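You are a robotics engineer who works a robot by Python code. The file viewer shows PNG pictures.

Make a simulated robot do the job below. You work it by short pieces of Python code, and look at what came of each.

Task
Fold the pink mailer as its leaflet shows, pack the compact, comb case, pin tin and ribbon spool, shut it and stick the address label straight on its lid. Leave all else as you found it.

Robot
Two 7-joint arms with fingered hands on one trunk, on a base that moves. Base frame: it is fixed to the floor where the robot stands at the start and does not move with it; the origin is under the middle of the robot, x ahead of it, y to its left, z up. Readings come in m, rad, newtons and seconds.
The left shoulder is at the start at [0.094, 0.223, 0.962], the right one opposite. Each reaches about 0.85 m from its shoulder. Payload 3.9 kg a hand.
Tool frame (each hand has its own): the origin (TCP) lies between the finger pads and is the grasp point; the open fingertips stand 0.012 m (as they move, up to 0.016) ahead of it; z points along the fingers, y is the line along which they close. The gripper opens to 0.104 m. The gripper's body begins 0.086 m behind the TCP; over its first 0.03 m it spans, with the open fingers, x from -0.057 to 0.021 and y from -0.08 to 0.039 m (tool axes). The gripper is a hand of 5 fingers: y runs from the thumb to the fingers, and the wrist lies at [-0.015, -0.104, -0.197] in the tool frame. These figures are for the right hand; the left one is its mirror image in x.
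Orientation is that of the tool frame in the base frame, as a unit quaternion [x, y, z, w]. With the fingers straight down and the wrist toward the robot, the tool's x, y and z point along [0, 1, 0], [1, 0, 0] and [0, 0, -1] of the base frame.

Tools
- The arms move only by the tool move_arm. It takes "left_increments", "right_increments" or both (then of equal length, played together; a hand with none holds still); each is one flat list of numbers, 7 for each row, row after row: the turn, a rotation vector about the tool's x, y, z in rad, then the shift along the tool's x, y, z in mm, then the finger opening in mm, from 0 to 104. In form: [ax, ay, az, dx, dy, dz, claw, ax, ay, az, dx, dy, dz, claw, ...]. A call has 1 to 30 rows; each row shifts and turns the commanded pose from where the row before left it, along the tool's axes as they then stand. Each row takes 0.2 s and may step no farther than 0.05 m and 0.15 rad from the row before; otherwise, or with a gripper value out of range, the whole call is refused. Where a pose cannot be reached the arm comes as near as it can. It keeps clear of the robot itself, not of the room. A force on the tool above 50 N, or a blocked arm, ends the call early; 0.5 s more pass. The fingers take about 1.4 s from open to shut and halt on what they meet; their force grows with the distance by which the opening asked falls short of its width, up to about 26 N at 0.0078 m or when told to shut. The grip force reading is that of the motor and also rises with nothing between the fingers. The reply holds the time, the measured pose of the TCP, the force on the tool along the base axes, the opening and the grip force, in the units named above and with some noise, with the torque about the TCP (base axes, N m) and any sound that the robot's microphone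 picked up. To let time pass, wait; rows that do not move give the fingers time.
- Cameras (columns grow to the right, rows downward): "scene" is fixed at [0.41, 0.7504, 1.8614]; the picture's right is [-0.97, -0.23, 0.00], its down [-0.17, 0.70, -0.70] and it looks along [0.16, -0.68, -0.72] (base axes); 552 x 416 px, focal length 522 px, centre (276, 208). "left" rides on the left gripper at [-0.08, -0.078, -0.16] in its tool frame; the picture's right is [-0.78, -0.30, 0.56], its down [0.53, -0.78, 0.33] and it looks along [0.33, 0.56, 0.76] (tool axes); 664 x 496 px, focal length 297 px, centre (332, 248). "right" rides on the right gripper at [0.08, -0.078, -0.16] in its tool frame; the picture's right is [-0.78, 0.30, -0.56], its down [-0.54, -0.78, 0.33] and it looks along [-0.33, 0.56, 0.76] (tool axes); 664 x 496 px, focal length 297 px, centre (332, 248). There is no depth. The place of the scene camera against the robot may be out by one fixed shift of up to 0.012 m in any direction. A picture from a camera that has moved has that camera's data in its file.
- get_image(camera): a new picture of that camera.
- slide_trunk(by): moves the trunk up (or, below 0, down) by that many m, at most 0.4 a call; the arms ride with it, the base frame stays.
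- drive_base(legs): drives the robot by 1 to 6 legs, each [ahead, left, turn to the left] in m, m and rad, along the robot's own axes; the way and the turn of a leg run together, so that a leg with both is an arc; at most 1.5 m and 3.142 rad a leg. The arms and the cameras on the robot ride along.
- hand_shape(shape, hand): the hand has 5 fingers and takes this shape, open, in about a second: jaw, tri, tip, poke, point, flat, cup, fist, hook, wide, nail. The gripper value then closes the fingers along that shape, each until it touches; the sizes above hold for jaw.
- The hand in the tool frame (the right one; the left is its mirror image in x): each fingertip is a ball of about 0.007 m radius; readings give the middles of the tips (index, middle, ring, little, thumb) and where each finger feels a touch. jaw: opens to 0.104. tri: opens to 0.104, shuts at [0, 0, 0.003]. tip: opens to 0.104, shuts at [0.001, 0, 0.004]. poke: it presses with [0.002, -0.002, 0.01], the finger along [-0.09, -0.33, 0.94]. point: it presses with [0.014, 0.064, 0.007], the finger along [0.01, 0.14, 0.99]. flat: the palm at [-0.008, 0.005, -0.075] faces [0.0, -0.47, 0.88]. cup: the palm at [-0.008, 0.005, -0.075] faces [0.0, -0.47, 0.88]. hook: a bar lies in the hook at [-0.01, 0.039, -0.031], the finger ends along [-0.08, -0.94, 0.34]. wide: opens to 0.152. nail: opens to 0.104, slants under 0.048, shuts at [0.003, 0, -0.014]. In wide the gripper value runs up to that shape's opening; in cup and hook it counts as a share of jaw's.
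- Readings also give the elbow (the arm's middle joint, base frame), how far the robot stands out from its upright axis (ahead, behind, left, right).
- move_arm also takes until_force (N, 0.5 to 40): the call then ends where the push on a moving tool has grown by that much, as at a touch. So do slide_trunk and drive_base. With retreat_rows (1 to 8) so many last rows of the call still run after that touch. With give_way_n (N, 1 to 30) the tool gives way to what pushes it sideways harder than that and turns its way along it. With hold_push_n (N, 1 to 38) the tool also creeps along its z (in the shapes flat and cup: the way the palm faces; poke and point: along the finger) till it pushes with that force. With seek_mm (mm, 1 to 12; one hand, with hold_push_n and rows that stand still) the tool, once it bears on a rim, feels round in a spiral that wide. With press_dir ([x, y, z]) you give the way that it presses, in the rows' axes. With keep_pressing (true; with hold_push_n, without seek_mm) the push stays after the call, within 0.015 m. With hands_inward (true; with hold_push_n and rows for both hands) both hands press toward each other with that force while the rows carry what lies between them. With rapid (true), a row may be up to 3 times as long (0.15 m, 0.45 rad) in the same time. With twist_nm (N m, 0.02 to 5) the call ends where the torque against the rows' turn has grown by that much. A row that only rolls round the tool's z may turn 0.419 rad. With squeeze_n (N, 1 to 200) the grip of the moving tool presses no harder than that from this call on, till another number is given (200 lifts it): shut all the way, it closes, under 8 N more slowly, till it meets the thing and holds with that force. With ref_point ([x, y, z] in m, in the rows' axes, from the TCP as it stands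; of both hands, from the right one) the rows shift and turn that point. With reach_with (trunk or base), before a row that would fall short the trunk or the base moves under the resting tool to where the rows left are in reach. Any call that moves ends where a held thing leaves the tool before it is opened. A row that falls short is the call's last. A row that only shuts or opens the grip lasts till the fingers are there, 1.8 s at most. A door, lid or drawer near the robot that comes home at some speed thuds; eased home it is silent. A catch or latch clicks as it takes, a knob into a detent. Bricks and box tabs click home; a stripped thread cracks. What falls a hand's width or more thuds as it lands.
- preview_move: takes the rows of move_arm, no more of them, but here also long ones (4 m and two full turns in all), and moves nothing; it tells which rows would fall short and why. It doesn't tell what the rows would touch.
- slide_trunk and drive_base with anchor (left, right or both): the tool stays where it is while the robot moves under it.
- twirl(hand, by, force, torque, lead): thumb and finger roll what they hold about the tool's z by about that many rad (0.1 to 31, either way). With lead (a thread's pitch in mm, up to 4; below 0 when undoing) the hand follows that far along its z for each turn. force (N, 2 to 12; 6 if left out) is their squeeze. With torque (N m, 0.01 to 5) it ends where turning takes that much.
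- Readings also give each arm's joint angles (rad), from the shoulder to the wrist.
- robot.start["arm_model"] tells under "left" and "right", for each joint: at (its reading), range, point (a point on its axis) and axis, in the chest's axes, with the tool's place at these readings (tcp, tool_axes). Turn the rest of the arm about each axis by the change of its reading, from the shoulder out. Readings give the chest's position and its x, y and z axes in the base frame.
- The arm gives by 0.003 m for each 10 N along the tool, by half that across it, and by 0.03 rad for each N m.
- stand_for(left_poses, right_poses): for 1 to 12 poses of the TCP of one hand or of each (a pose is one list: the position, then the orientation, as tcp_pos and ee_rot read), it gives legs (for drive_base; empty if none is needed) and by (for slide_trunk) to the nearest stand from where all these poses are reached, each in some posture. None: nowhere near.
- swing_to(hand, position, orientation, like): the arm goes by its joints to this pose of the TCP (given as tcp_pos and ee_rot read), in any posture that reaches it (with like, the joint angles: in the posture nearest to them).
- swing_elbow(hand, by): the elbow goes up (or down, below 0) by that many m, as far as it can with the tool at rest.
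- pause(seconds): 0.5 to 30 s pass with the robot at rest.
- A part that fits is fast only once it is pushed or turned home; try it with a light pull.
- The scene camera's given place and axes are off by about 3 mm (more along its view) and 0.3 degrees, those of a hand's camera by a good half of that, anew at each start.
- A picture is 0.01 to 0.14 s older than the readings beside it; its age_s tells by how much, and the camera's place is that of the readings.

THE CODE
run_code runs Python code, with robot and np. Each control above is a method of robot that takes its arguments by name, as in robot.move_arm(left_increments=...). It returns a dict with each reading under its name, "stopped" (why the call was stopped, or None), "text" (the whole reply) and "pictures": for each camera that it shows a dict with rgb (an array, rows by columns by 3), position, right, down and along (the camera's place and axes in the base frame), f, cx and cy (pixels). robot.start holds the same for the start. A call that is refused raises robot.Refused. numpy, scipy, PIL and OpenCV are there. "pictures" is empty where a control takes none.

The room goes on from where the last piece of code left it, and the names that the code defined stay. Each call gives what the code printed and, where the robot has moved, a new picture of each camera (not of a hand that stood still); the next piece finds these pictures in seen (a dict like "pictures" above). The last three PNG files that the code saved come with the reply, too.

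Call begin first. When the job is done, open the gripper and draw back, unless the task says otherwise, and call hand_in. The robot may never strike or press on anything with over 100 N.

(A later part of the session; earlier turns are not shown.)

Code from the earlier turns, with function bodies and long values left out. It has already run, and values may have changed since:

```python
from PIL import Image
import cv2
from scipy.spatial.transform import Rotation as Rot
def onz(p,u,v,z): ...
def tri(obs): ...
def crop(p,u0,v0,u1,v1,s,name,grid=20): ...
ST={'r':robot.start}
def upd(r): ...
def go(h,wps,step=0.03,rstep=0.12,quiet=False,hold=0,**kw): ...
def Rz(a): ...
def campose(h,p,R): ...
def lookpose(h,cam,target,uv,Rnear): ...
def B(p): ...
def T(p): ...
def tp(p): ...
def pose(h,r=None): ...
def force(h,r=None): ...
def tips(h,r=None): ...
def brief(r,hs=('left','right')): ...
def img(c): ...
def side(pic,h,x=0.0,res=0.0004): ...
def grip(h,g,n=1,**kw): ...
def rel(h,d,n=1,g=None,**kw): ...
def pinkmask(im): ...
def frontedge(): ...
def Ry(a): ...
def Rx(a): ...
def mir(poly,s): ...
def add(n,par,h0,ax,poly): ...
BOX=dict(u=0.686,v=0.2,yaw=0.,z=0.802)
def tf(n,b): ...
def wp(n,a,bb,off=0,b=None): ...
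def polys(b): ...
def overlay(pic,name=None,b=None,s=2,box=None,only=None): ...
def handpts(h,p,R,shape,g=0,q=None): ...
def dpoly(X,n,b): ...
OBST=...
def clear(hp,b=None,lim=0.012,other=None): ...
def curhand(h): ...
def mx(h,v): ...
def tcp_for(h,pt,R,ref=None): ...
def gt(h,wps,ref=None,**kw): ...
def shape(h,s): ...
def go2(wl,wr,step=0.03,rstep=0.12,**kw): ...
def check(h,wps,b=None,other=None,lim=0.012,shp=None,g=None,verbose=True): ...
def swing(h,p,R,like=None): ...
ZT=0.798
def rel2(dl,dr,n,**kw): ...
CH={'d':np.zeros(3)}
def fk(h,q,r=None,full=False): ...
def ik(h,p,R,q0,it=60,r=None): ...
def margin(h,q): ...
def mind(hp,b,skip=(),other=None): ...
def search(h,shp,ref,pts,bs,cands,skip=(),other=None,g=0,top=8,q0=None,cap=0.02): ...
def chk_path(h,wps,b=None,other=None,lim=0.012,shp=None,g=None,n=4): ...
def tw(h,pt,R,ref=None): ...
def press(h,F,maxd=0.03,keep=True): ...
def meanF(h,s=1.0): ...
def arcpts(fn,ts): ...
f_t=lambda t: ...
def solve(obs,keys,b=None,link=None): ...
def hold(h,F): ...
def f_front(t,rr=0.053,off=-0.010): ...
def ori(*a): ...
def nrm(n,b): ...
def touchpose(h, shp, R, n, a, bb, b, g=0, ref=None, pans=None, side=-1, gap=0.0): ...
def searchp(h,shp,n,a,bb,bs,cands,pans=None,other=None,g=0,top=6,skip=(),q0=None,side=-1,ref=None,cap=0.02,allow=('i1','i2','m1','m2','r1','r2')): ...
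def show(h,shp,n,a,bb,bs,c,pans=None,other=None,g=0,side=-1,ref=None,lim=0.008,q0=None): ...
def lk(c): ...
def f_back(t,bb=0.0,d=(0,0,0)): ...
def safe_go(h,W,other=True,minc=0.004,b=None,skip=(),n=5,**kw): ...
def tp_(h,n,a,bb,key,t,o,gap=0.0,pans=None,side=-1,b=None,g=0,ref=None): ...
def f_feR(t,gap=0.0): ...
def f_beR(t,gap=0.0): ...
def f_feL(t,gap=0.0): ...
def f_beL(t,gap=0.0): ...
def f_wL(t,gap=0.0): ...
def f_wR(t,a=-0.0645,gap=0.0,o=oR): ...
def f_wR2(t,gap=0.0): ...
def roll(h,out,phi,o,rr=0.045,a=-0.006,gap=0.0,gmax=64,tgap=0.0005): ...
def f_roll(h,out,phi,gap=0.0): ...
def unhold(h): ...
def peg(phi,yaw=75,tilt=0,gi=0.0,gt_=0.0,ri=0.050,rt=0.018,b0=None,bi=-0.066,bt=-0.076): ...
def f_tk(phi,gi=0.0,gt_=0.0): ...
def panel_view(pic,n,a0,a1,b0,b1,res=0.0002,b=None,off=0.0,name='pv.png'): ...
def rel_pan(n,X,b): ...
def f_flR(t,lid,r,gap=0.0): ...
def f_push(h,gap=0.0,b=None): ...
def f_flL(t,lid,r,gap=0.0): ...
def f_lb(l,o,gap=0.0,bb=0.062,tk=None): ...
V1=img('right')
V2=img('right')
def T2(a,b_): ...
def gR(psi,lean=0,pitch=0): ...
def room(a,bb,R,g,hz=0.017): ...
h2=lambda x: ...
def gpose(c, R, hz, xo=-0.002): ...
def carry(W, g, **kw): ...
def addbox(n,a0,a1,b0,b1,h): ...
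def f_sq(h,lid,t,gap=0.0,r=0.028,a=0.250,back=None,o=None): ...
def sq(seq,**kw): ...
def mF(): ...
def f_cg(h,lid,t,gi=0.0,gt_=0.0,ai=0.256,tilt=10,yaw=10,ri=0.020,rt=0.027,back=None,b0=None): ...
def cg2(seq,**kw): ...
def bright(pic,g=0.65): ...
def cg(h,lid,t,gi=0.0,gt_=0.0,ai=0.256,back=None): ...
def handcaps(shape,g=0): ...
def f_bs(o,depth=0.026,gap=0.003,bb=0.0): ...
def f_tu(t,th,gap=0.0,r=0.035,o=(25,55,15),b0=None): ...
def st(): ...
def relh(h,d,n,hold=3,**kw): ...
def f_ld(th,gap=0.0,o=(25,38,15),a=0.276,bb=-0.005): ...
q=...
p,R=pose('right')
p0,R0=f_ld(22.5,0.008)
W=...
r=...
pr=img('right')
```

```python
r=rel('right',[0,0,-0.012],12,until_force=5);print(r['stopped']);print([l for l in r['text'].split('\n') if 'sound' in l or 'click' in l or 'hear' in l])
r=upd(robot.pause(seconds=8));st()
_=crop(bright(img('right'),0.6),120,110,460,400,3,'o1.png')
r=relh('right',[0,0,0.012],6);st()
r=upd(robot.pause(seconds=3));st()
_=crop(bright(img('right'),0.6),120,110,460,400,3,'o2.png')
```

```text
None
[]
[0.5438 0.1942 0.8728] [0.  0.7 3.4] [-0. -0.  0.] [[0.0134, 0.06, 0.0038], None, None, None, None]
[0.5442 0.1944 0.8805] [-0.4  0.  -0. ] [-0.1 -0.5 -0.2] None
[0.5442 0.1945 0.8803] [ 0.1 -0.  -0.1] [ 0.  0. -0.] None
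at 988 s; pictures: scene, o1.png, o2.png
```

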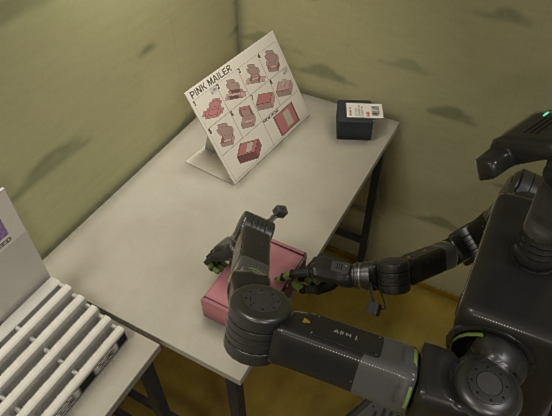

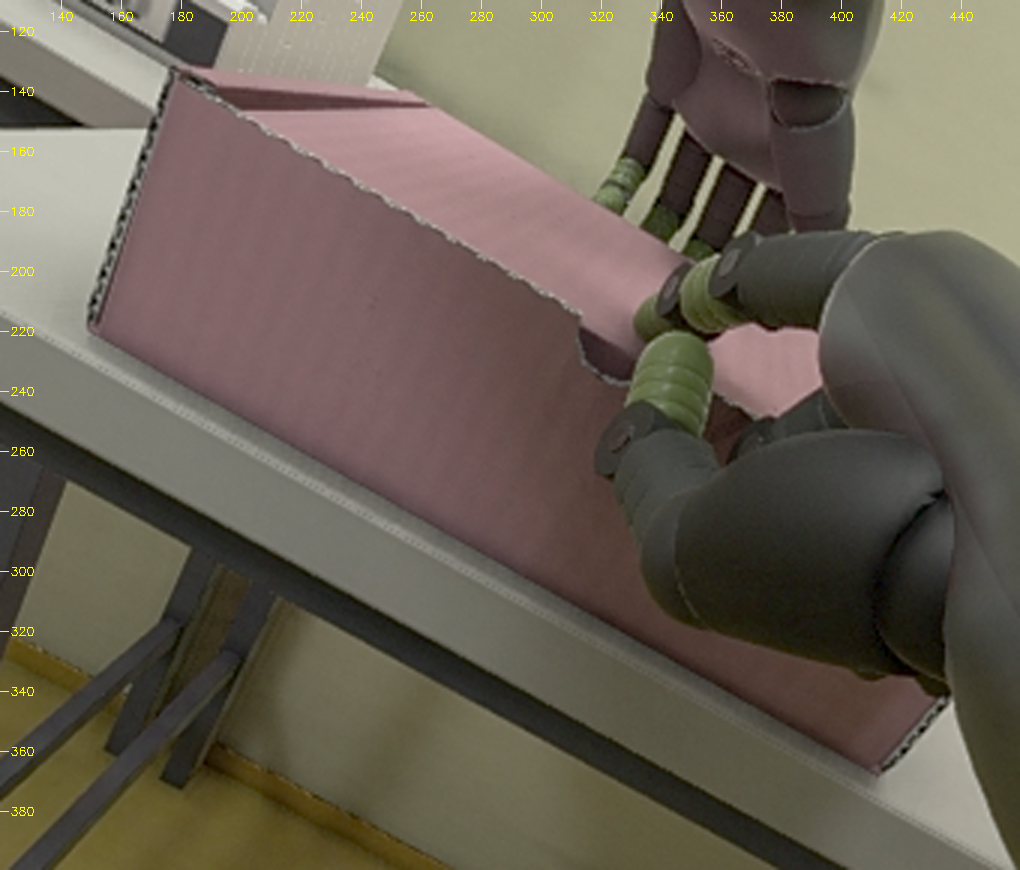

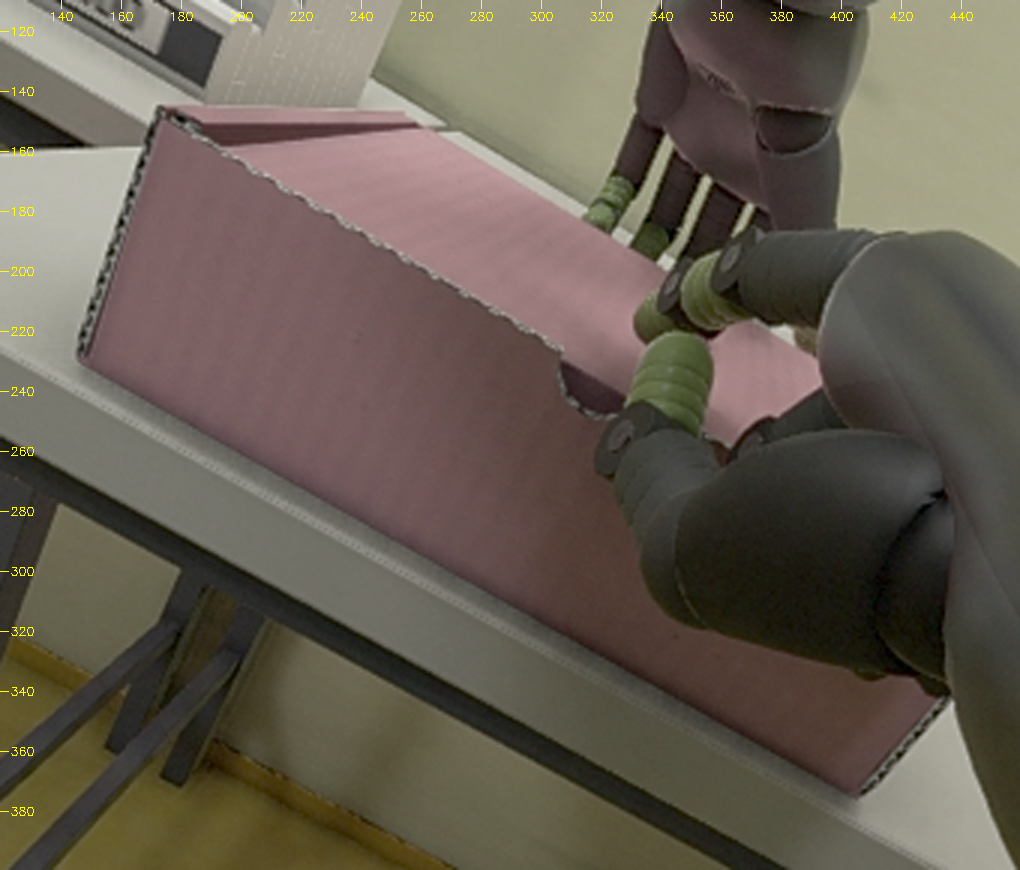

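```python
BOX.update(lid=93,tuck=86,flL=88,flR=88,front=87)
p,R=pose('right')
o=(25,50,15)
pf,Rf=tp_('right','front',-0.074-0.038,0.005,'front',87,o,0.006)
safe_go('right',[(p+np.array([-0.035,0,0.004]),R),(pf+np.array([-0.006,0,0.02]),Rf),(pf,Rf)],step=0.012,minc=0.002)
pl_,Rl=pose('left')
go2([(pl_+np.array([0.002,0,0]),Rl),(pl_+np.array([0.023,0,0]),Rl)],[(pf+np.array([0.006,0,0]),Rf),(pf+np.array([0.027,0,0]),Rf)],step=0.003,until_force=5)
BOX['u']+=0.021
rel('right',[-0.02,0,0],3);rel('left',[0.012,0,0.0],2);rel('left',[0.0,0,0.07],5)
p,R=pose('right')
safe_go('right',[(p+np.array([-0.005,-0.02,0.07]),R),(np.array([0.53,0.04,0.96]),ori(30,15,0))],step=0.025)
pc,Rc=lookpose('left',np.array([0.53,0.36,1.16]),[0.625,0.20,0.87],(480,230),ori(-30,0))
safe_go('left',[(pc,Rc)],step=0.03,hold=2);print(ST['r']['left_joint angles'],ST['r']['right_joint angles'])
```

```text
right p [0.4724 0.1885 0.7871] y [0.67 0.02 0.74] z [ 0.7   0.32 -0.64] F [-0.2  0.5  0. ] gap 0.0958 gf 0.1
left p [0.6723 0.1908 0.8427] y [ 0.96 -0.22 -0.17] z [-0.16  0.04 -0.99] F [ 2.6 -0.6  0.2] gap 0.0399 gf 0.1
right p [0.5017 0.1914 0.7878] y [0.67 0.03 0.74] z [ 0.7   0.32 -0.64] F [-1.9 -0.2 -0.5] gap 0.0958 gf 0.1
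   left_touch: [[-0.01, 0.0296, -0.0124], -, -, -, -] | right_touch: [[0.0097, 0.0692, 0.0052], -, -, -, -]
right p [0.5316 0.0374 0.9585] y [0.83 0.49 0.26] z [ 0.22  0.13 -0.97] F [ 0.7 -0.  -0.4] gap 0.0958 gf 0.0
left p [0.6354 0.3522 0.995 ] y [ 0.83 -0.55  0.1 ] z [-0.01 -0.19 -0.98] F [-0.9 -0.6 -0.7] gap 0.04 gf 0.1
   left_mean force: [-0.16, 0.56, 0.25] | right_mean force: [0.3, 0.0, 0.11]
[1.831, 0.888, -1.751, 1.684, 1.689, -0.771, 0.251] [0.946, 1.025, -0.85, 2.281, 0.881, -1.103, 0.613]
at 1001 s; pictures: scene, right, left
```

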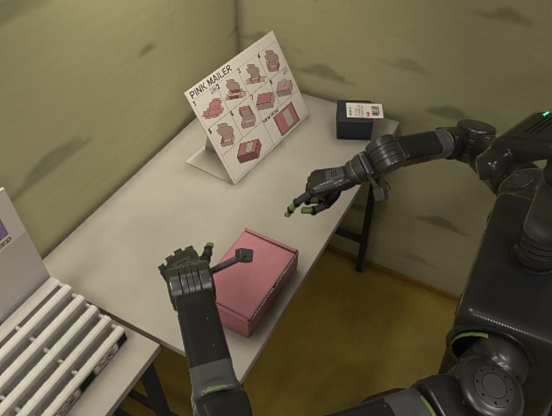

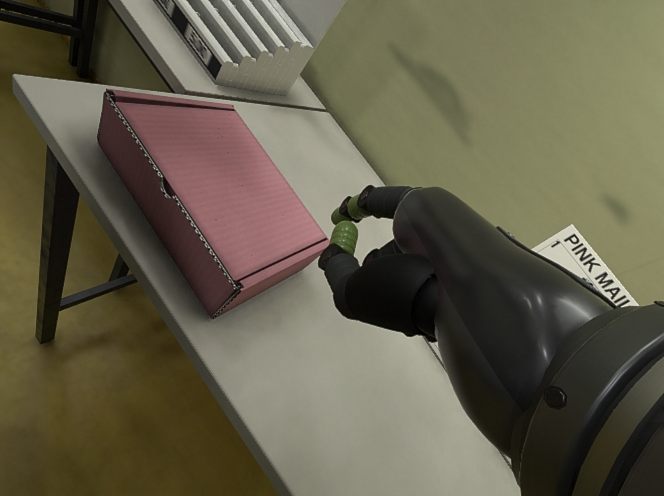

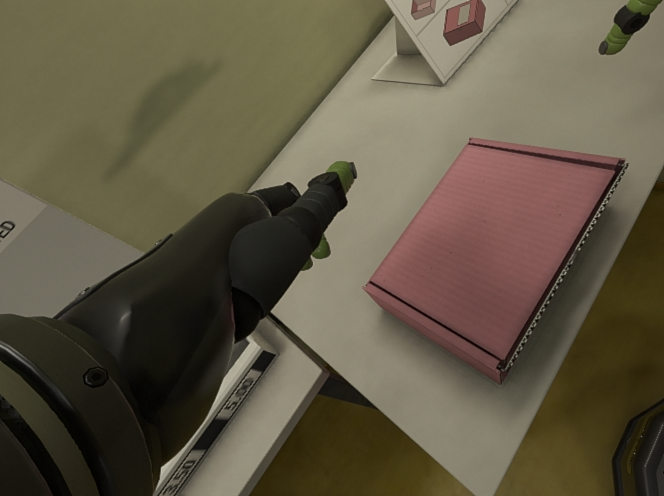

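```python
pc,Rc=lookpose('right',np.array([0.47,-0.33,1.10]),[0.60,-0.53,0.87],(215,300),ori(-20,15))
q,e=ik('right',pc,Rc,ST['r']['right_joint angles'],it=100);print(pc,Rc.apply([0,1,0]),Rc.apply([0,0,1]),q.round(2),e,margin('right',q),mind(handpts('right',pc,Rc,'point',0,q),BOX))
ps=img('scene')
for uv in ((330,275),(400,287),(465,298),(398,122),(300,95)): print(uv,onz(ps,*uv,0.0),onz(ps,*uv,ZT))
for P_,uv in ((V2,(460,850)),(V2,(392,985)),(V2,(800,988)),(V2,(822,897)),(V2,(950,358))): print(uv,onz(P_,h2(uv[0]),h2(uv[1]),0.0),onz(P_,h2(uv[0]),h2(uv[1]),ZT))
```

```text
[ 0.5314 -0.4937  1.0133] [ 0.8418 -0.3694  0.3936] [ 0.2197 -0.4316 -0.8749] [ 0.71  1.74 -0.78  1.66  0.72 -0.71  0.86] 0.00029551820771998963 0.8256692997218031 (np.float64(0.1471884051375807), 'disp/i2')
(330, 275) [ 0.6486 -0.5187  0.    ] [0.4608 0.059  0.798 ]
(400, 287) [ 0.3541 -0.6006  0.    ] [0.2926 0.0122 0.798 ]
(465, 298) [ 0.0909 -0.6745  0.    ] [ 0.1422 -0.03    0.798 ]
(398, 122) [ 0.7429 -1.7381  0.    ] [ 0.5147 -0.6376  0.798 ]
(300, 95) [ 1.3798 -1.7224  0.    ] [ 0.8785 -0.6287  0.798 ]
(460, 850) [ 0.4125 -0.6404  0.    ] [ 0.5123 -0.4173  0.798 ]
(392, 985) [ 0.2279 -0.6406 -0.    ] [ 0.4602 -0.4174  0.798 ]
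(800, 988) [ 0.4215 -1.3875  0.    ] [ 0.5148 -0.6282  0.798 ]
(822, 897) [ 0.5832 -1.3891  0.    ] [ 0.5604 -0.6287  0.798 ]
(950, 358) [ 2.2246 -1.3963  0.    ] [ 1.0237 -0.6307  0.798 ]
at 1001 s; pictures: none, as the robot has not moved
```

```python
OBST['wall']=([-1,-0.9,0],[1.5,-0.642,2.5])
pc,Rc=lookpose('right',np.array([0.52,-0.37,1.10]),[0.60,-0.53,0.877],(225,330),ori(-25,10))
print(pc)
safe_go('right',[(np.array([0.56,-0.2,1.0]),ori(0,10)),(pc,Rc)],step=0.035,hold=3,minc=0.02)
L1p=img('right');print(ST['r']['right_joint angles'])
Image.fromarray(L1p['rgb']).resize((1328,992),Image.BICUBIC).save('v1.png')
```

```text
[ 0.5788 -0.5229  0.9939]
right p [ 0.5789 -0.5192  0.9938] y [ 0.85 -0.41  0.33] z [ 0.2  -0.33 -0.92] F [-0.9  0.2  0. ] gap 0.0958 gf 0.1
   left_mean force: [0.12, -0.12, 0.07] | right_mean force: [-0.14, -0.25, 0.21]
[0.82, 1.471, -0.658, 1.339, 0.911, -0.796, 0.447]
at 1006 s; pictures: scene, right, v1.png
```

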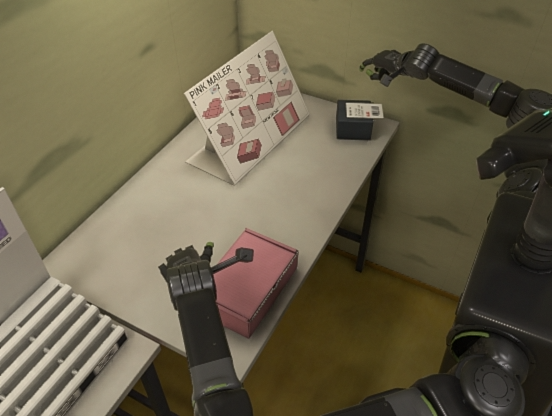

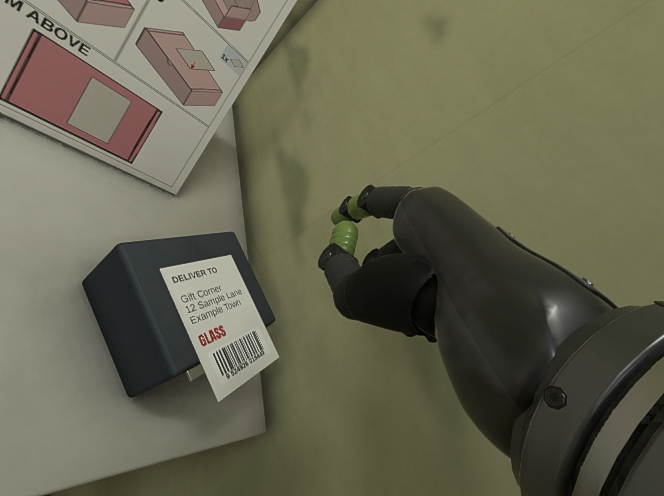

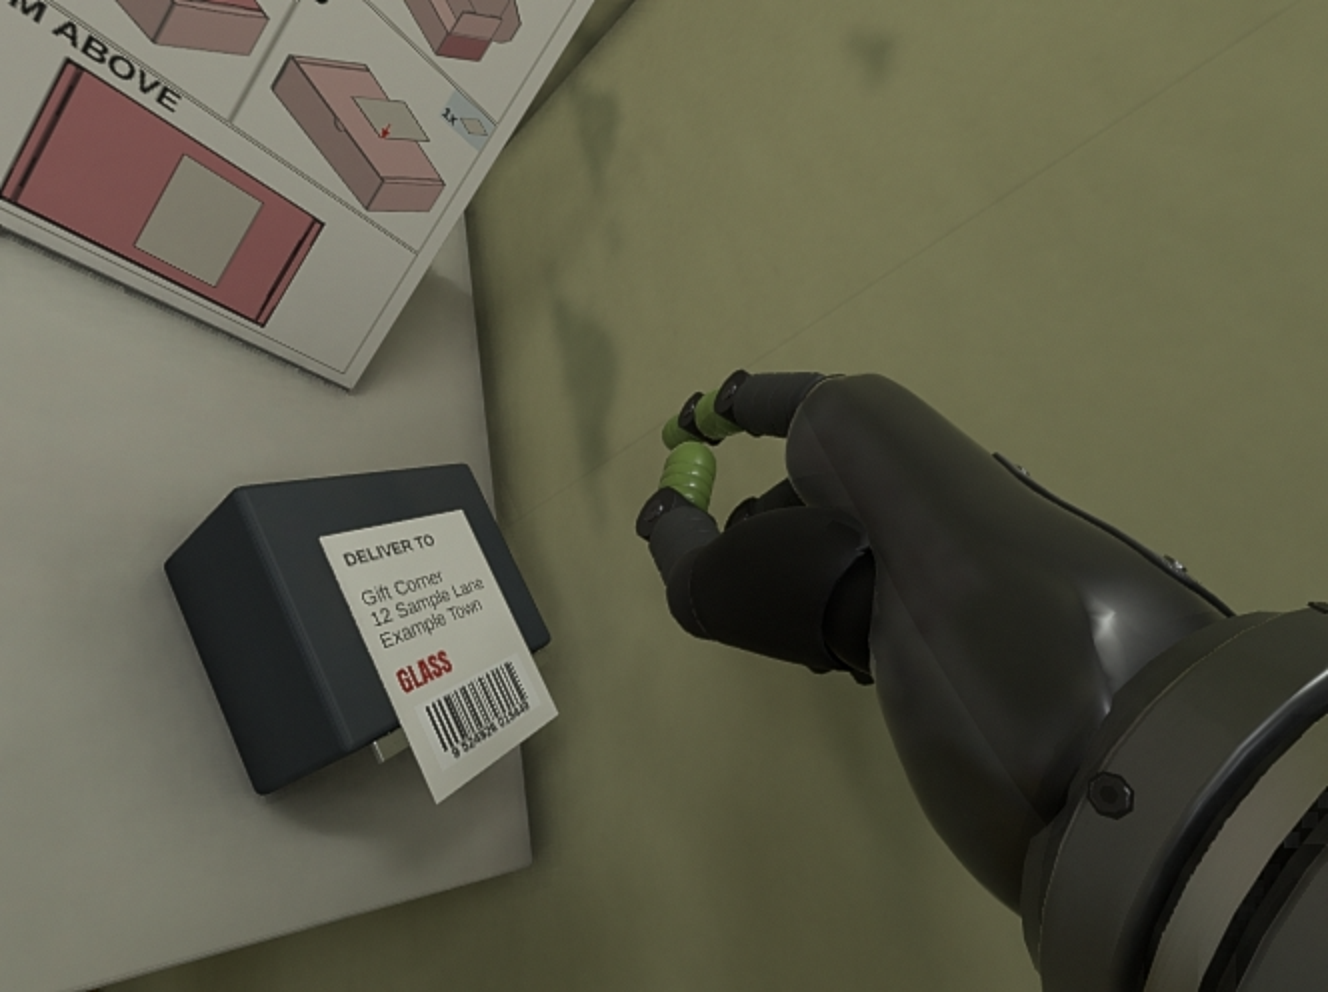

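```python
for Rn in (ori(-50,45),ori(-60,40,-20),ori(-40,50,20),ori(-70,50,0)):
  for cam in ([0.50,-0.30,0.90],[0.52,-0.33,0.91]):
    pc,Rc=lookpose('right',np.array(cam),[0.575,-0.54,0.872],(200,380),Rn)
    q,e=ik('right',pc,Rc,ST['r']['right_joint angles'],it=100);print(cam,pc.round(3),Rc.apply([0,1,0]).round(2),Rc.apply([0,0,1]).round(2),q.round(2),round(e,4),round(margin('right',q),2),mind(handpts('right',pc,Rc,'point',0,q),BOX))
```

```text
[0.5, -0.3, 0.9] [ 0.525 -0.485  0.956] [ 0.27 -0.1   0.96] [ 0.45 -0.87 -0.22] [ 0.54  1.38 -1.11  1.58 -0.78 -1.51  2.07] 0.0 0.49 (np.float64(0.07379933466062817), 'disp/t0')
[0.52, -0.33, 0.91] [ 0.539 -0.519  0.955] [ 0.31 -0.16  0.94] [ 0.4  -0.87 -0.28] [ 0.53  1.35 -1.01  1.47 -0.72 -1.38  2.03] 0.0002 0.63 (np.float64(0.06639602693702532), 'disp/t0')
[0.5, -0.3, 0.9] [ 0.546 -0.479  0.961] [ 0.51 -0.01  0.86] [ 0.41 -0.87 -0.26] [ 0.52  1.42 -1.03  1.62 -0.75 -1.32  1.79] 0.0 0.69 (np.float64(0.06922923055250298), 'disp/t0')
[0.52, -0.33, 0.91] [ 0.56  -0.514  0.96 ] [ 0.54 -0.08  0.83] [ 0.36 -0.88 -0.32] [ 0.51  1.38 -0.93  1.51 -0.69 -1.18  1.75] 0.0002 0.82 (np.float64(0.06371740783249219), 'disp/t0')
[0.5, -0.3, 0.9] [ 0.505 -0.49   0.944] [ 0.   -0.18  0.98] [ 0.47 -0.87 -0.16] [ 0.57  1.31 -1.18  1.5  -0.75 -1.69  2.35] 0.0 0.32 (np.float64(0.06819670647820963), 'table/wrist')
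[0.52, -0.33, 0.91] [ 0.519 -0.522  0.944] [ 0.04 -0.24  0.97] [ 0.43 -0.87 -0.23] [ 0.55  1.29 -1.07  1.41 -0.7  -1.56  2.3 ] 0.0002 0.45 (np.float64(0.06527952089787539), 'table/wrist')
[0.5, -0.3, 0.9] [ 0.514 -0.488  0.95 ] [ 0.13 -0.14  0.98] [ 0.46 -0.87 -0.19] [ 0.55  1.35 -1.15  1.54 -0.77 -1.61  2.22] 0.0002 0.39 (np.float64(0.07595979910631931), 'table/cam')
[0.52, -0.33, 0.91] [ 0.527 -0.521  0.949] [ 0.15 -0.21  0.97] [ 0.42 -0.87 -0.25] [ 0.55  1.32 -1.05  1.44 -0.71 -1.49  2.19] 0.0 0.52 (np.float64(0.06767960554973403), 'disp/t0')
at 1006 s; pictures: none, as the robot has not moved
```

```python
pc,Rc=lookpose('right',np.array([0.52,-0.32,0.905]),[0.575,-0.54,0.872],(200,380),ori(-60,40,-20))
safe_go('right',[(np.array([0.565,-0.49,0.99]),None),(pc,Rc)],step=0.02,rstep=0.1,hold=3,minc=0.02)
L2p=img('right');print(ST['r']['right_joint angles'])
Image.fromarray(bright(L2p)['rgb']).resize((1328,992),Image.BICUBIC).save('v1.png')
```

```text
right p [ 0.5572 -0.5054  0.9587] y [ 0.54 -0.06  0.84] z [ 0.36 -0.89 -0.3 ] F [ 0.3 -0.7  0.2] gap 0.0958 gf 0.1
   left_mean force: [0.05, 0.22, 0.06] | right_mean force: [-0.29, 0.03, 0.18]
[0.592, 1.395, -1.042, 1.543, -0.686, -1.25, 1.737]
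at 1009 s; pictures: scene, right, v1.png
```

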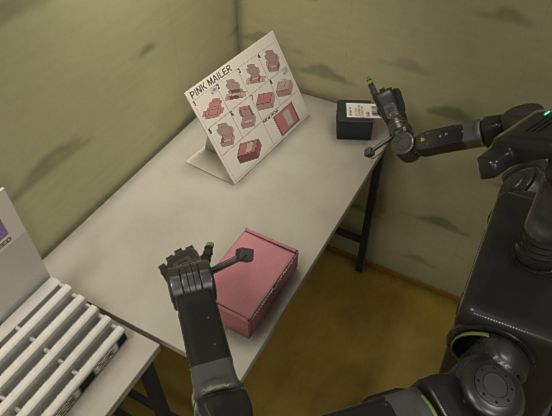

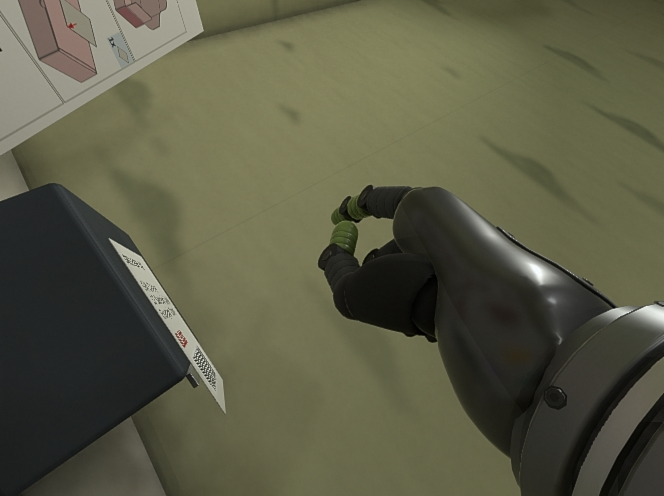

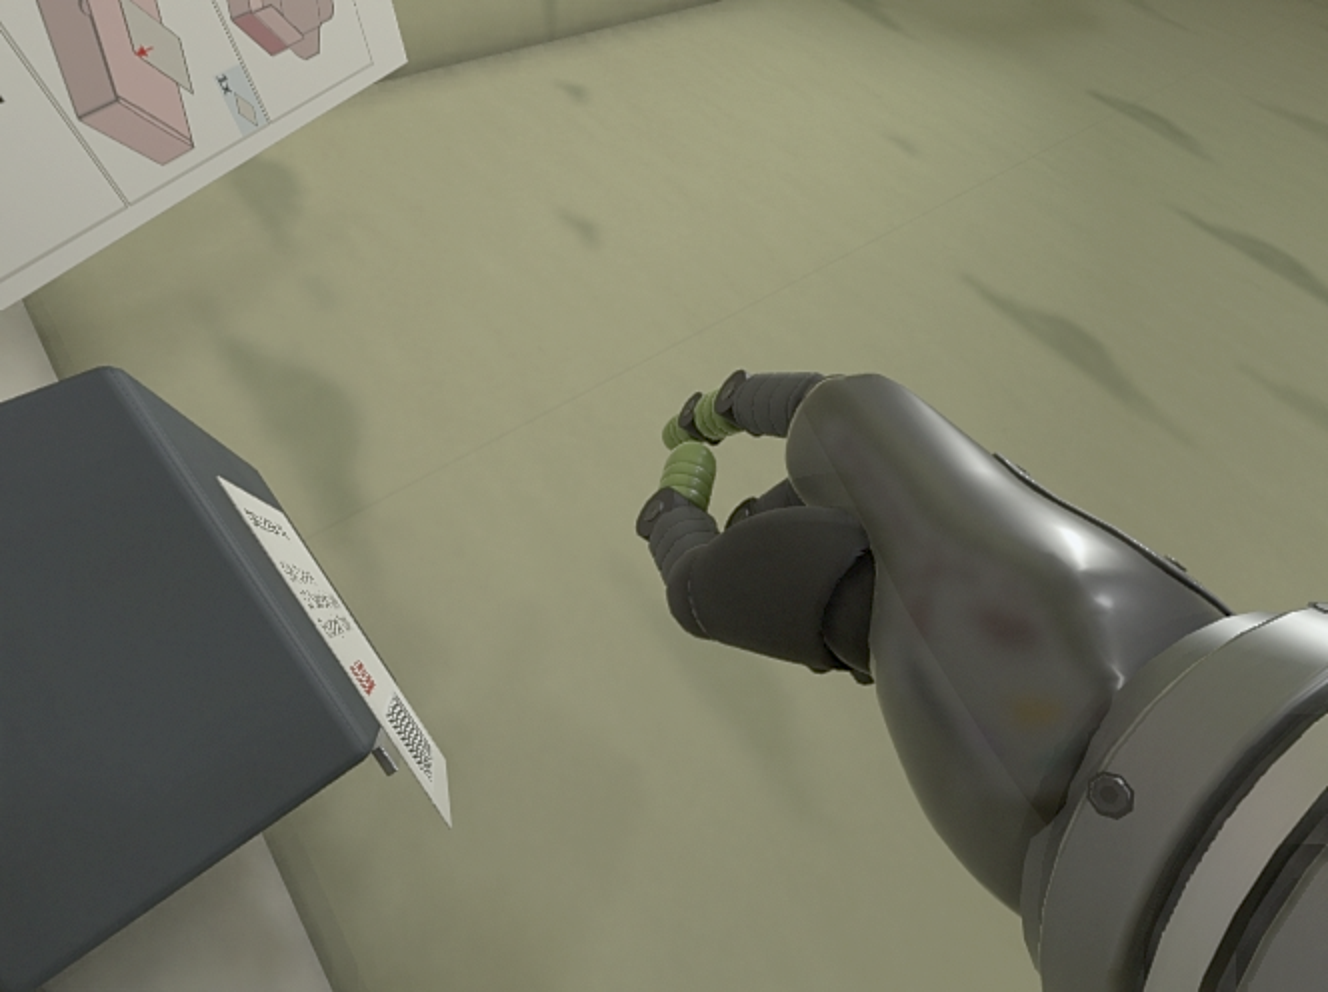

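```python
def TT(*obs): return tri([(p_,h2(u),h2(v)) for p_,u,v in obs])
LC={}
LC['FL']=TT((L1p,437,803),(L2p,452,829),(V2,751,902),(V1,883,926))
LC['FR']=TT((L1p,558,713),(L2p,446,762),(V2,882,880),(V1,954,889))
LC['BL']=TT((L1p,319,537),(L2p,217,476))
LC['BR']=TT((L1p,462,510),(L2p,283,514))
LC['plate']=TT((L1p,380,763),(L2p,394,773),(V2,725,838))
LC['dFL']=TT((L1p,346,752),(L2p,367,752))
LC['dBL']=TT((L1p,238,489),(L2p,107,367))
for k,v in LC.items(): print(k,v[0].round(4),np.round(v[1],1).tolist())
C={k:v[0] for k,v in LC.items()}
print(np.linalg.norm(C['FL']-C['FR']),np.linalg.norm(C['BL']-C['BR']),np.linalg.norm(C['FL']-C['BL']),np.linalg.norm(C['FR']-C['BR']))
d=C['BL']-C['FL']+C['BR']-C['FR'];print(np.degrees(np.arctan2(d[1],d[0])))
# leaflet 'from above' panel, rectified by its outer box corners
src=np.float32([[68,58],[325,223],[264,327],[-2,197]]);dst=np.float32([[100,100],[100+234*4,100],[100+234*4,100+152*4],[100,100+152*4]])
big=cv2.resize(L1p['rgb'],None,fx=2,fy=2,interpolation=cv2.INTER_CUBIC);H=cv2.getPerspectiveTransform(src,dst)
Image.fromarray(cv2.warpPerspective(big,H,(1150,820),flags=cv2.INTER_CUBIC)).save('o1.png')
print((cv2.perspectiveTransform(np.float32([[[186,153],[264,203],[215,287],[135,245]]]),H)[0]-100)/4-[117,76])
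```

```text
FL [ 0.5441 -0.516   0.8789] [[-0.1, -0.6], [-2.2, -1.8], [-0.1, 1.2], [0.1, 1.3]]
FR [ 0.5751 -0.5846  0.8792] [[0.1, -0.0], [-1.7, -1.9], [0.4, 1.0], [-0.3, 1.1]]
BL [ 0.6471 -0.4689  0.8792] [[-0.1, -0.2], [0.1, 0.3]]
BR [ 0.6778 -0.5378  0.8795] [[-0.1, -0.1], [0.1, 0.2]]
plate [ 0.5608 -0.4953  0.8771] [[0.7, -0.8], [-1.0, -1.1], [-0.8, 1.4]]
dFL [ 0.565  -0.4825  0.8767] [[-0.0, 0.1], [-0.0, -0.1]]
dBL [ 0.6633 -0.4402  0.8757] [[-0.6, -0.6], [0.7, 1.3]]
0.07527844368996453 0.07540691702933662 0.11332185776846838 0.11289922720863028
24.515879020325293
[[-17.469  -58.6326]
 [ 58.0952 -57.2416]
 [ 57.1423  58.4068]
 [-18.1532  56.8078]]
at 1009 s; pictures: o1.png
```

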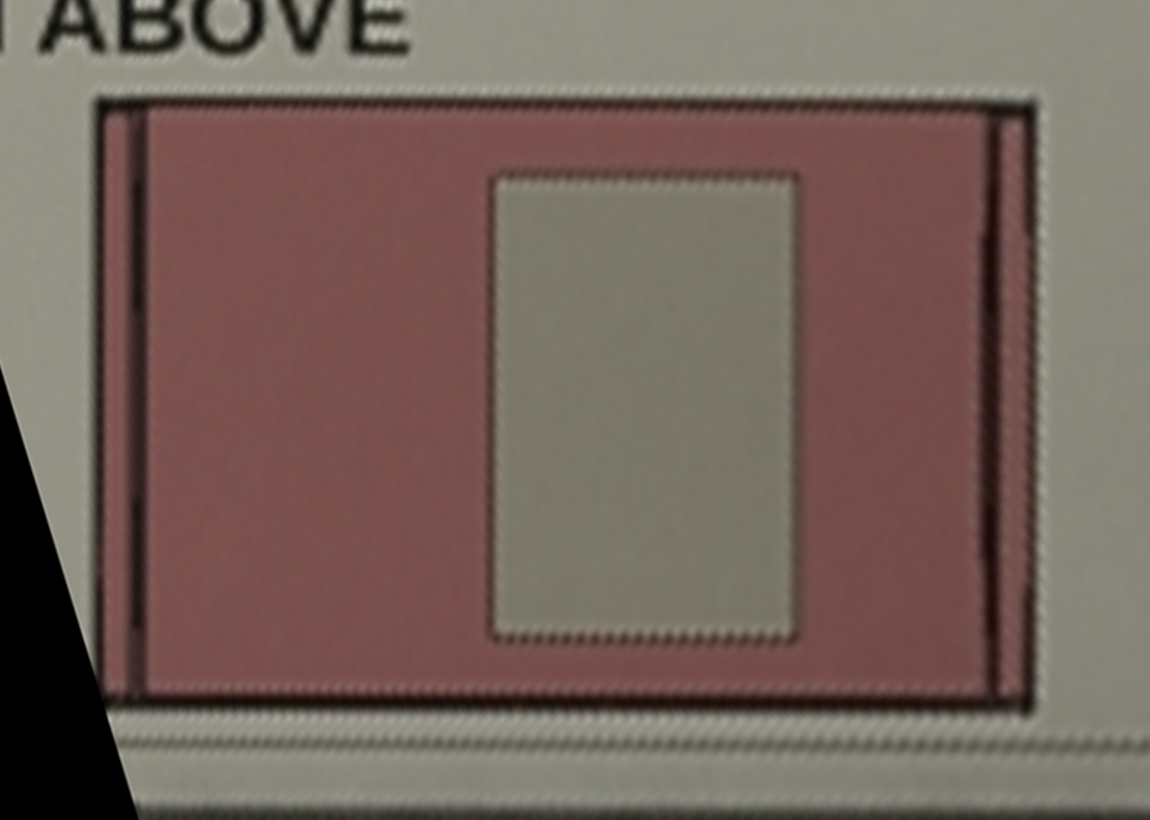

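```python
print(CH)
ax=np.array([np.cos(np.radians(24.5)),np.sin(np.radians(24.5)),0]);lf=np.array([-ax[1],ax[0],0])
FC=(C['FL']+C['FR'])/2
def dobb(X):
    # distance to dispenser body and peel plate
    Y=np.stack([(X-FC)@ax,(X-FC)@lf,X[:,2]],1);o=[]
    for lo,hi in (([0.033,-0.060,0.798],[0.141,0.060,0.878]),([0.024,-0.050,0.875],[0.034,0.050,0.878])):
        o.append(np.linalg.norm(np.maximum(0,np.maximum(np.array(lo)-Y,Y-np.array(hi))),axis=1))
    return np.min(o,0)
d_=OBST.pop('disp')
qn=[0.3,0.5,-0.4,1.7,0.0,0.3,0.0]
for rel_ in (-20,-30,-40):
  for dv,dz in ((0,-0.15),(-0.15,0),(-0.15,-0.12),(-0.28,0),(-0.28,-0.12)):
    CH['d']=np.array([0,dv,dz]);R=ori(24.5+rel_,90);p=FC+ax*0.011+lf*0.006-R.apply([0,0,0.0035])
    best=None
    for q0 in (qn,ST['r']['right_joint angles'],[1.1,0.7,-1.0,1.8,1.2,-1.1,0]):
        q,e=ik('right',p,R,q0,it=150);s=(e>0.002,-margin('right',q))
        if best is None or s<best[0]: best=(s,q,e)
    _,q,e=best;hp=handpts('right',p,R,'tri',6,q)
    print('pick',rel_,dv,dz,round(e,3),round(margin('right',q),2),q.round(2),mind(hp,BOX),(dobb(hp[1])-hp[2]).min().round(4))
CH['d']=np.zeros(3)
```

```text
{'d': array([0., 0., 0.])}
pick -20 0 -0.15 0.234 0.02 [-0.52  1.38  0.12  1.09 -1.68 -1.08  2.98] (np.float64(-0.006858552280853261), 'wall/wrist') 0.0067
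pick -20 -0.15 0 0.0 0.4 [ 0.29  0.96 -0.62  0.75  0.9   1.39  0.46] (np.float64(-0.006858552280853261), 'wall/wrist') 0.0067
pick -20 -0.15 -0.12 0.0 0.89 [-0.07  0.94  0.19  1.24  0.5   0.92  0.59] (np.float64(-0.006858552280853261), 'wall/wrist') 0.0067
pick -20 -0.28 0 0.0 0.95 [-0.06  0.62  0.06  1.3   0.37  0.99  0.34] (np.float64(-0.006858552280853261), 'wall/wrist') 0.0067
pick -20 -0.28 -0.12 0.0 0.83 [-0.17  0.69  0.26  1.69  0.45  0.64  0.34] (np.float64(-0.006858552280853261), 'wall/wrist') 0.0067
pick -30 0 -0.15 0.0 0.27 [ 0.66  1.25 -1.04  0.62  1.22  1.27  0.62] (np.float64(0.028158020884352306), 'wall/wrist') 0.0067
pick -30 -0.15 0 0.0 0.6 [0.08 0.7  0.12 0.95 0.39 1.09 0.43] (np.float64(0.028158020884352306), 'wall/wrist') 0.0067
pick -30 -0.15 -0.12 0.0 1.04 [-0.1   0.79  0.33  1.39  0.48  0.73  0.41] (np.float64(0.028158020884352306), 'wall/wrist') 0.0067
pick -30 -0.28 0 0.0 0.87 [-0.08  0.47  0.17  1.4   0.35  0.87  0.18] (np.float64(0.028158020884352306), 'wall/wrist') 0.0067
pick -30 -0.28 -0.12 0.0 0.73 [-0.05  0.34  0.46  1.78 -0.12  0.47  0.6 ] (np.float64(0.028158020884352306), 'wall/wrist') 0.0067
pick -40 0 -0.15 0.0 0.54 [0.18 0.98 0.23 0.89 0.46 0.85 0.55] (np.float64(0.03553035002220907), 'table/t0') 0.006
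pick -40 -0.15 0 0.0 0.74 [0.04 0.58 0.25 1.09 0.38 0.95 0.25] (np.float64(0.03553035002220907), 'table/t0') 0.006
pick -40 -0.15 -0.12 0.0 1.01 [-0.05  0.62  0.43  1.51  0.44  0.57  0.22] (np.float64(0.03553035002220907), 'table/t0') 0.006
pick -40 -0.28 0 0.0 0.71 [-0.07  0.31  0.26  1.47  0.31  0.79  0.02] (np.float64(0.03553035002220907), 'table/t0') 0.006
pick -40 -0.28 -0.12 0.0 0.67 [-0.07  0.31  0.38  1.85  0.33  0.39  0.02] (np.float64(0.03553035002220907), 'table/t0') 0.006
at 1009 s; pictures: none, as the robot has not moved
```

```python
def place_pose(rel_,tilt,hgt,b=None,side=0.006):
    b=b or BOX
    R=Rz(b['yaw'])*Ry(tilt)*ori(rel_,90)
    P=np.array([b['u']-0.0565+0.011,b['v']-0.02+side,0.868+hgt])
    return P-R.apply([0,0,0.0035]),R
for rel_ in (-20,-30):
  for du,dv,dz in ((0,0,0),(0,0,-0.12),(-0.1,0,0),(-0.1,0.1,0),(-0.1,0.2,0),(-0.1,0.2,-0.12),(-0.15,0.2,0),(-0.1,0.3,0)):
    CH['d']=np.array([du,dv,dz]);p,R=place_pose(rel_,13,0.024)
    best=None
    for q0 in (qn,ST['r']['right_joint angles'],[1.1,0.7,-1.0,1.8,1.2,-1.1,0]):
        q,e=ik('right',p,R,q0,it=150);s=(e>0.002,-margin('right',q))
        if best is None or s<best[0]: best=(s,q,e)
    _,q,e=best;hp=handpts('right',p,R,'tri',4,q)
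    print('place',rel_,du,dv,dz,round(e,3),round(margin('right',q),2),q.round(2),mind(hp,BOX))
CH['d']=np.zeros(3);print(ST['r']['robot x, y, heading'],ST['r']['stands out'])
```

```text
place -20 0 0 0 0.0 0.41 [ 0.32  0.01 -1.02  1.51 -1.77 -1.31  1.53] (np.float64(-0.0030978337928146615), 'front/t1')
place -20 0 0 -0.12 0.0 0.48 [ 0.57  0.08 -1.15  1.82 -1.45 -1.44  1.16] (np.float64(-0.0030978337928146615), 'front/t1')
place -20 -0.1 0 0 0.0 0.44 [ 0.79  0.04 -1.36  1.18 -1.29 -1.52  1.72] (np.float64(-0.0030978337928146615), 'front/t1')
place -20 -0.1 0.1 0 0.0 0.55 [ 0.74  0.31 -1.31  1.42 -1.29 -1.46  1.74] (np.float64(-0.0030978337928146615), 'front/t1')
place -20 -0.1 0.2 0 0.0 0.63 [ 0.69  0.56 -1.24  1.54 -1.28 -1.38  1.85] (np.float64(-0.0030978337928146615), 'front/t1')
place -20 -0.1 0.2 -0.12 0.0 0.67 [ 0.39  0.3  -0.5   1.84 -1.35 -0.82  1.33] (np.float64(-0.0030978337928146615), 'front/t1')
place -20 -0.15 0.2 0 0.0 0.72 [ 0.77  0.47 -1.22  1.34 -1.27 -1.29  1.93] (np.float64(-0.0030978337928146615), 'front/t1')
place -20 -0.1 0.3 0 0.0 0.73 [ 0.65  0.77 -1.18  1.55 -1.28 -1.28  2.03] (np.float64(-0.0030978337928146615), 'front/t1')
place -30 0 0 0 0.0 0.36 [ 0.45 -0.04 -1.14  1.37 -1.68 -1.56  1.44] (np.float64(-0.004035836532355043), 'front/t1')
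place -30 0 0 -0.12 0.0 0.33 [ 0.7   0.02 -1.26  1.69 -1.43 -1.68  1.1 ] (np.float64(-0.004035836532355043), 'front/t1')
place -30 -0.1 0 0 0.0 0.31 [ 0.81 -0.09 -1.36  1.   -1.28 -1.64  1.66] (np.float64(-0.004035836532355043), 'front/t1')
place -30 -0.1 0.1 0 0.0 0.46 [ 0.49  0.06 -0.83  1.3  -1.7  -1.26  1.62] (np.float64(-0.004035836532355043), 'front/t1')
place -30 -0.1 0.2 0 0.0 0.59 [ 0.35  0.19 -0.6   1.45 -1.75 -1.05  1.69] (np.float64(-0.004035836532355043), 'front/t1')
place -30 -0.1 0.2 -0.12 0.0 0.75 [ 0.54  0.35 -0.72  1.76 -1.34 -1.15  1.3 ] (np.float64(-0.004035836532355043), 'front/t1')
place -30 -0.15 0.2 0 0.0 0.58 [ 0.8   0.37 -1.23  1.24 -1.24 -1.43  1.8 ] (np.float64(-0.004035836532355043), 'front/t1')
place -30 -0.1 0.3 0 0.0 0.67 [ 0.25  0.26 -0.32  1.5  -1.85 -0.82  1.85] (np.float64(-0.004035836532355043), 'front/t1')
[0.1274, 0.1701, -0.259] [0.633, 0.387, 0.535, 0.706]
at 1009 s; pictures: none, as the robot has not moved
```

```python
OBST['disp']=d_
p,R=pose('right')
safe_go('right',[(p+np.array([0.0,0.12,0.04]),R),(np.array([0.60,-0.12,1.0]),ori(-15,75))],step=0.03,minc=0.02)
shape('right','tri');grip('right',30,6)
shape('left','point');grip('left',0,1)
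print(ST['r']['right_joint angles'],ST['r']['stands out'])
CH['d']=np.zeros(3)
Rk=ori(24.5-32,90)
for q0 in ([0.0,0.6,0.1,1.3,0.38,0.9,0.3],ST['r']['right_joint angles']):
    q,e=ik('right',np.array([0.54,-0.20,0.93]),Rk,q0,it=150);print(q.round(2),e,margin('right',q))
```

```text
right p [ 0.6006 -0.1216  0.9999] y [ 0.26 -0.07  0.96] z [ 0.93 -0.25 -0.26] F [ 0.3  0.2 -0.3] gap 0.0958 gf 0.0
[0.618, 1.11, -1.086, 2.135, -1.037, -1.312, 1.859] [0.607, 0.388, 0.537, 0.583]
[-0.21  0.36  0.21  1.78  0.4   0.65 -0.01] 0.00016866892475116268 0.7341892591348809
[ 0.38  1.21 -1.18  1.78 -1.58 -1.52  2.52] 1.1307780573221894e-05 0.4813184575842042
at 1019 s; pictures: scene, right, left
```

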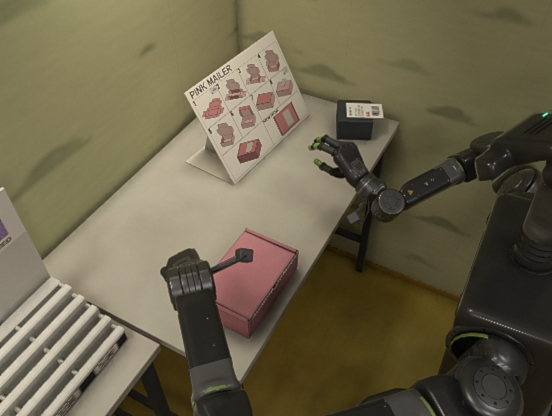

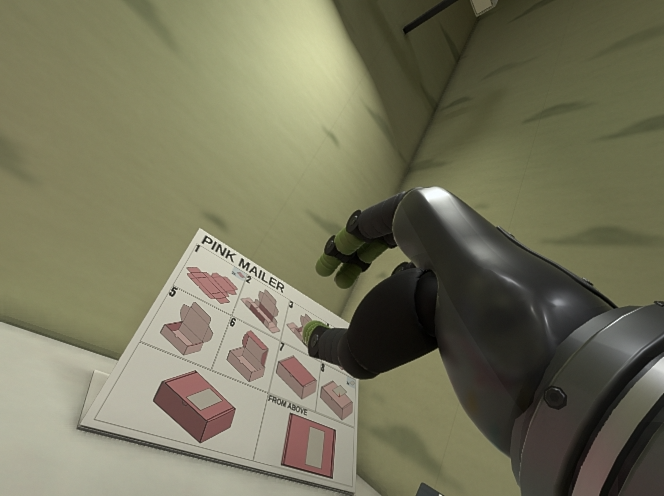

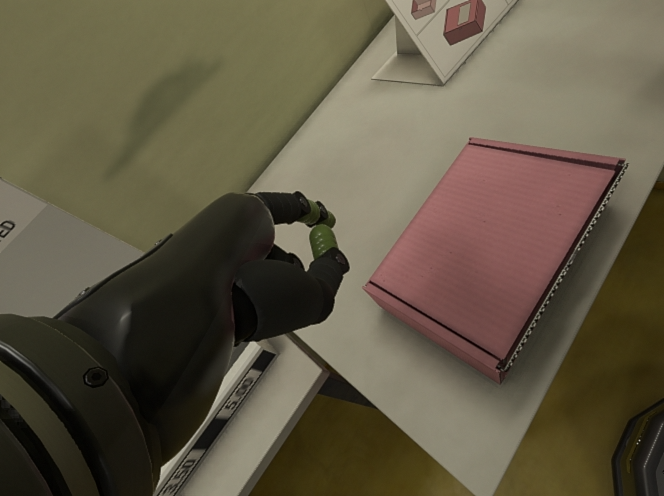

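```python
safe_go('right',[(np.array([0.58,-0.08,1.06]),ori(-8,88))],step=0.03,minc=0.02)
pt_=np.array([0.60,-0.10,1.03]);q,e=ik('right',pt_,Rk,[0.0,0.4,0.1,1.8,0.38,0.6,0.0],it=150);print(q.round(2),e)
q0=np.array(ST['r']['right_joint angles']);worst=(1,'')
for t in np.linspace(0,1,15):
    qq=q0+(q-q0)*t;pp_,RR=fk('right',qq);worst=min(worst,mind(handpts('right',pp_,RR,'tri',30,qq),BOX,(),curhand('left')))
print(worst)
if worst[0]>0.04:
    r=swing('right',pt_,Rk,q);print(r['stands out'],T(np.array(r['right_elbow'])))
```

```text
right p [ 0.58   -0.0782  1.0599] y [0.03 0.   1.  ] z [ 0.99 -0.14 -0.03] F [-0.4  0.8  0.5] gap 0.0303 gf 0.0
[ 0.04  0.12  0.12  2.01  0.35  0.23 -0.25] 8.327037378868567e-06
(np.float64(0.09777787706862551), 'ridR/t2')
right p [ 0.5984 -0.0999  1.0306] y [0. 0. 1.] z [ 0.99 -0.13 -0.  ] F [ 0.2 -1.  -0.2] gap 0.0303 gf 0.1
[1.545, 1.019, -2.262, 2.018, -1.115, -1.758, 2.244]
[0.607, 0.387, 0.537, 0.572] [ 0.2896 -0.2985  1.1177]
at 1022 s; pictures: scene, right
```

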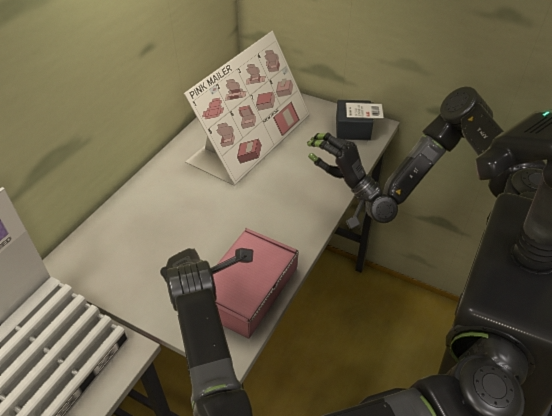

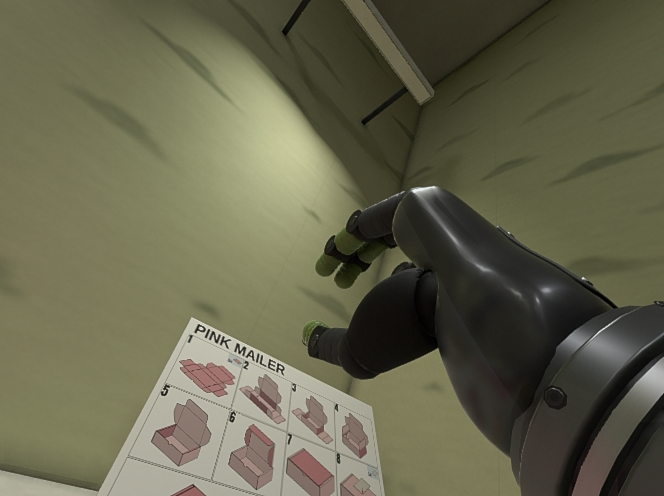

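```python
r=upd(robot.swing_elbow(hand='right',by=-0.3));brief(r,('right',));print(r['right_joint angles'],r['stands out'],T(np.array(r['right_elbow'])));print(r['text'][:300])
print(robot.start['arm_model']['right']['range'])
```

```text
right p [ 0.5979 -0.0996  1.0302] y [0. 0. 1.] z [ 0.99 -0.13 -0.  ] F [-0.2 -1.  -0.3] gap 0.0303 gf 0.0
   right hand out of reach, approached as far as the arm can: row 1
[0.056, 0.574, -0.22, 2.019, -1.766, -0.625, 2.091] [0.607, 0.388, 0.537, 0.472] [ 0.127  -0.1998  0.8673]
time_s: 1025.4
left_tcp_pos: [0.7022, 0.1832, 0.9947]
left_ee_rot: [0.93, 0.353, -0.063, 0.076]
left_wrist_force: [0.0, -0.3, -0.2]
left_wrist_torque: [0.05, -0.01, -0.05]
left_finger_gap: 0.0
left_gripper_force: 0.1
left_shape: point
left_fingertips: [[-0.0135, 0.0633, -0.0001], [0.0094, -0.0073, -
[[-1.15192, 2.96706], [-0.40143, 2.56563], [-2.56563, 2.56563], [0.03491, 2.51327], [-2.86234, 2.86234], [-2.00713, 2.00713], [-3.00197, 3.00197]]
at 1025 s; pictures: scene
```

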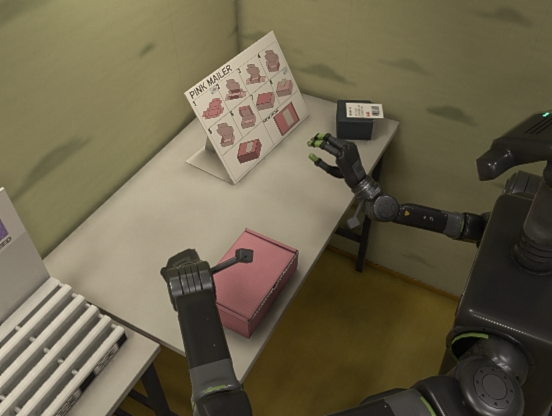

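```python
OBST.pop('disp')
for rel_ in (-32,-38):
  for dv in (-0.2,-0.28):
    CH['d']=np.array([0,dv,0]);R=ori(24.5+rel_,90);p=FC+ax*0.011+lf*0.006-R.apply([0,0,0.0035])
    q=np.array(ST['r']['right_joint angles']);p0=pose('right')[0]+CH['d']
    for t in np.linspace(0,1,12): q,e=ik('right',p0+(p-p0)*t,R,q,it=60)
    hp=handpts('right',p,R,'tri',6,q);print(rel_,dv,round(e,4),round(margin('right',q),2),q.round(2),mind(hp,BOX),fk('right',q,full=True)[2][3].round(3))
CH['d']=np.zeros(3);OBST['disp']=d_
# where is the wrist straight?
q=np.array(ST['r']['right_joint angles']);q[5]=0;pp_,RR=fk('right',q);print(pp_,RR.apply([0,1,0]),RR.apply([0,0,1]),mind(handpts('right',pp_,RR,'tri',30,q),BOX,(),curhand('left')))
```

```text
-32 -0.2 0.0102 0.03 [ 0.47  1.16 -1.27  1.25 -1.57 -1.52  2.98] (np.float64(0.0352892592088692), 'wall/wrist') [ 0.171 -0.518  1.012]
-32 -0.28 0.0 0.09 [-0.06  0.82 -0.31  1.42 -2.12 -1.11  2.91] (np.float64(0.0352892592088692), 'wall/wrist') [ 0.099 -0.541  0.917]
-38 -0.2 0.0001 0.02 [-0.01  0.89 -0.32  1.25 -2.04 -1.17  2.98] (np.float64(0.03553050521149618), 'table/t0') [ 0.112 -0.474  0.932]
-38 -0.28 0.0 0.23 [-0.07  0.76 -0.27  1.46 -2.08 -1.09  2.77] (np.float64(0.03553050521149618), 'table/t0') [ 0.095 -0.527  0.903]
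[0.6017 0.0087 0.9458] [0.2718 0.3425 0.8993] [ 0.9011  0.2374 -0.3628] (np.float64(0.08882702197044809), 'ridR/t2')
at 1025 s; pictures: none, as the robot has not moved
```

```python
safe_go('right',[(pp_+np.array([0,0,0.0]),RR)],step=0.02,rstep=0.08,minc=0.03);q=np.array(ST['r']['right_joint angles']);print(q)
q2=q.copy();q2[4]=q[4]+np.pi-0.4;q2[5]=0.15;q2[6]=q[6]-np.pi+0.4
p2,R2=fk('right',q2);print(p2,q2)
try:
    r=swing('right',p2,R2,q2)
except robot.Refused as e: print('refused',e)
```

```text
right p [0.6036 0.0074 0.9456] y [0.27 0.34 0.9 ] z [ 0.9   0.24 -0.36] F [-0.2 -0.   0.6] gap 0.0303 gf 0.2
[ 0.115  0.723 -0.367  2.018 -1.555 -0.169  1.97 ]
[0.5954 0.0208 0.9531] [ 0.115   0.723  -0.367   2.018   1.1866  0.15   -0.7716]
right p [0.5947 0.0214 0.9533] y [0.22 0.36 0.91] z [ 0.9   0.3  -0.33] F [-0.2  0.5 -0.6] gap 0.0303 gf 0.0
[0.101, 0.696, -0.34, 2.021, 1.068, 0.122, -0.674]
at 1032 s; pictures: scene, right
```

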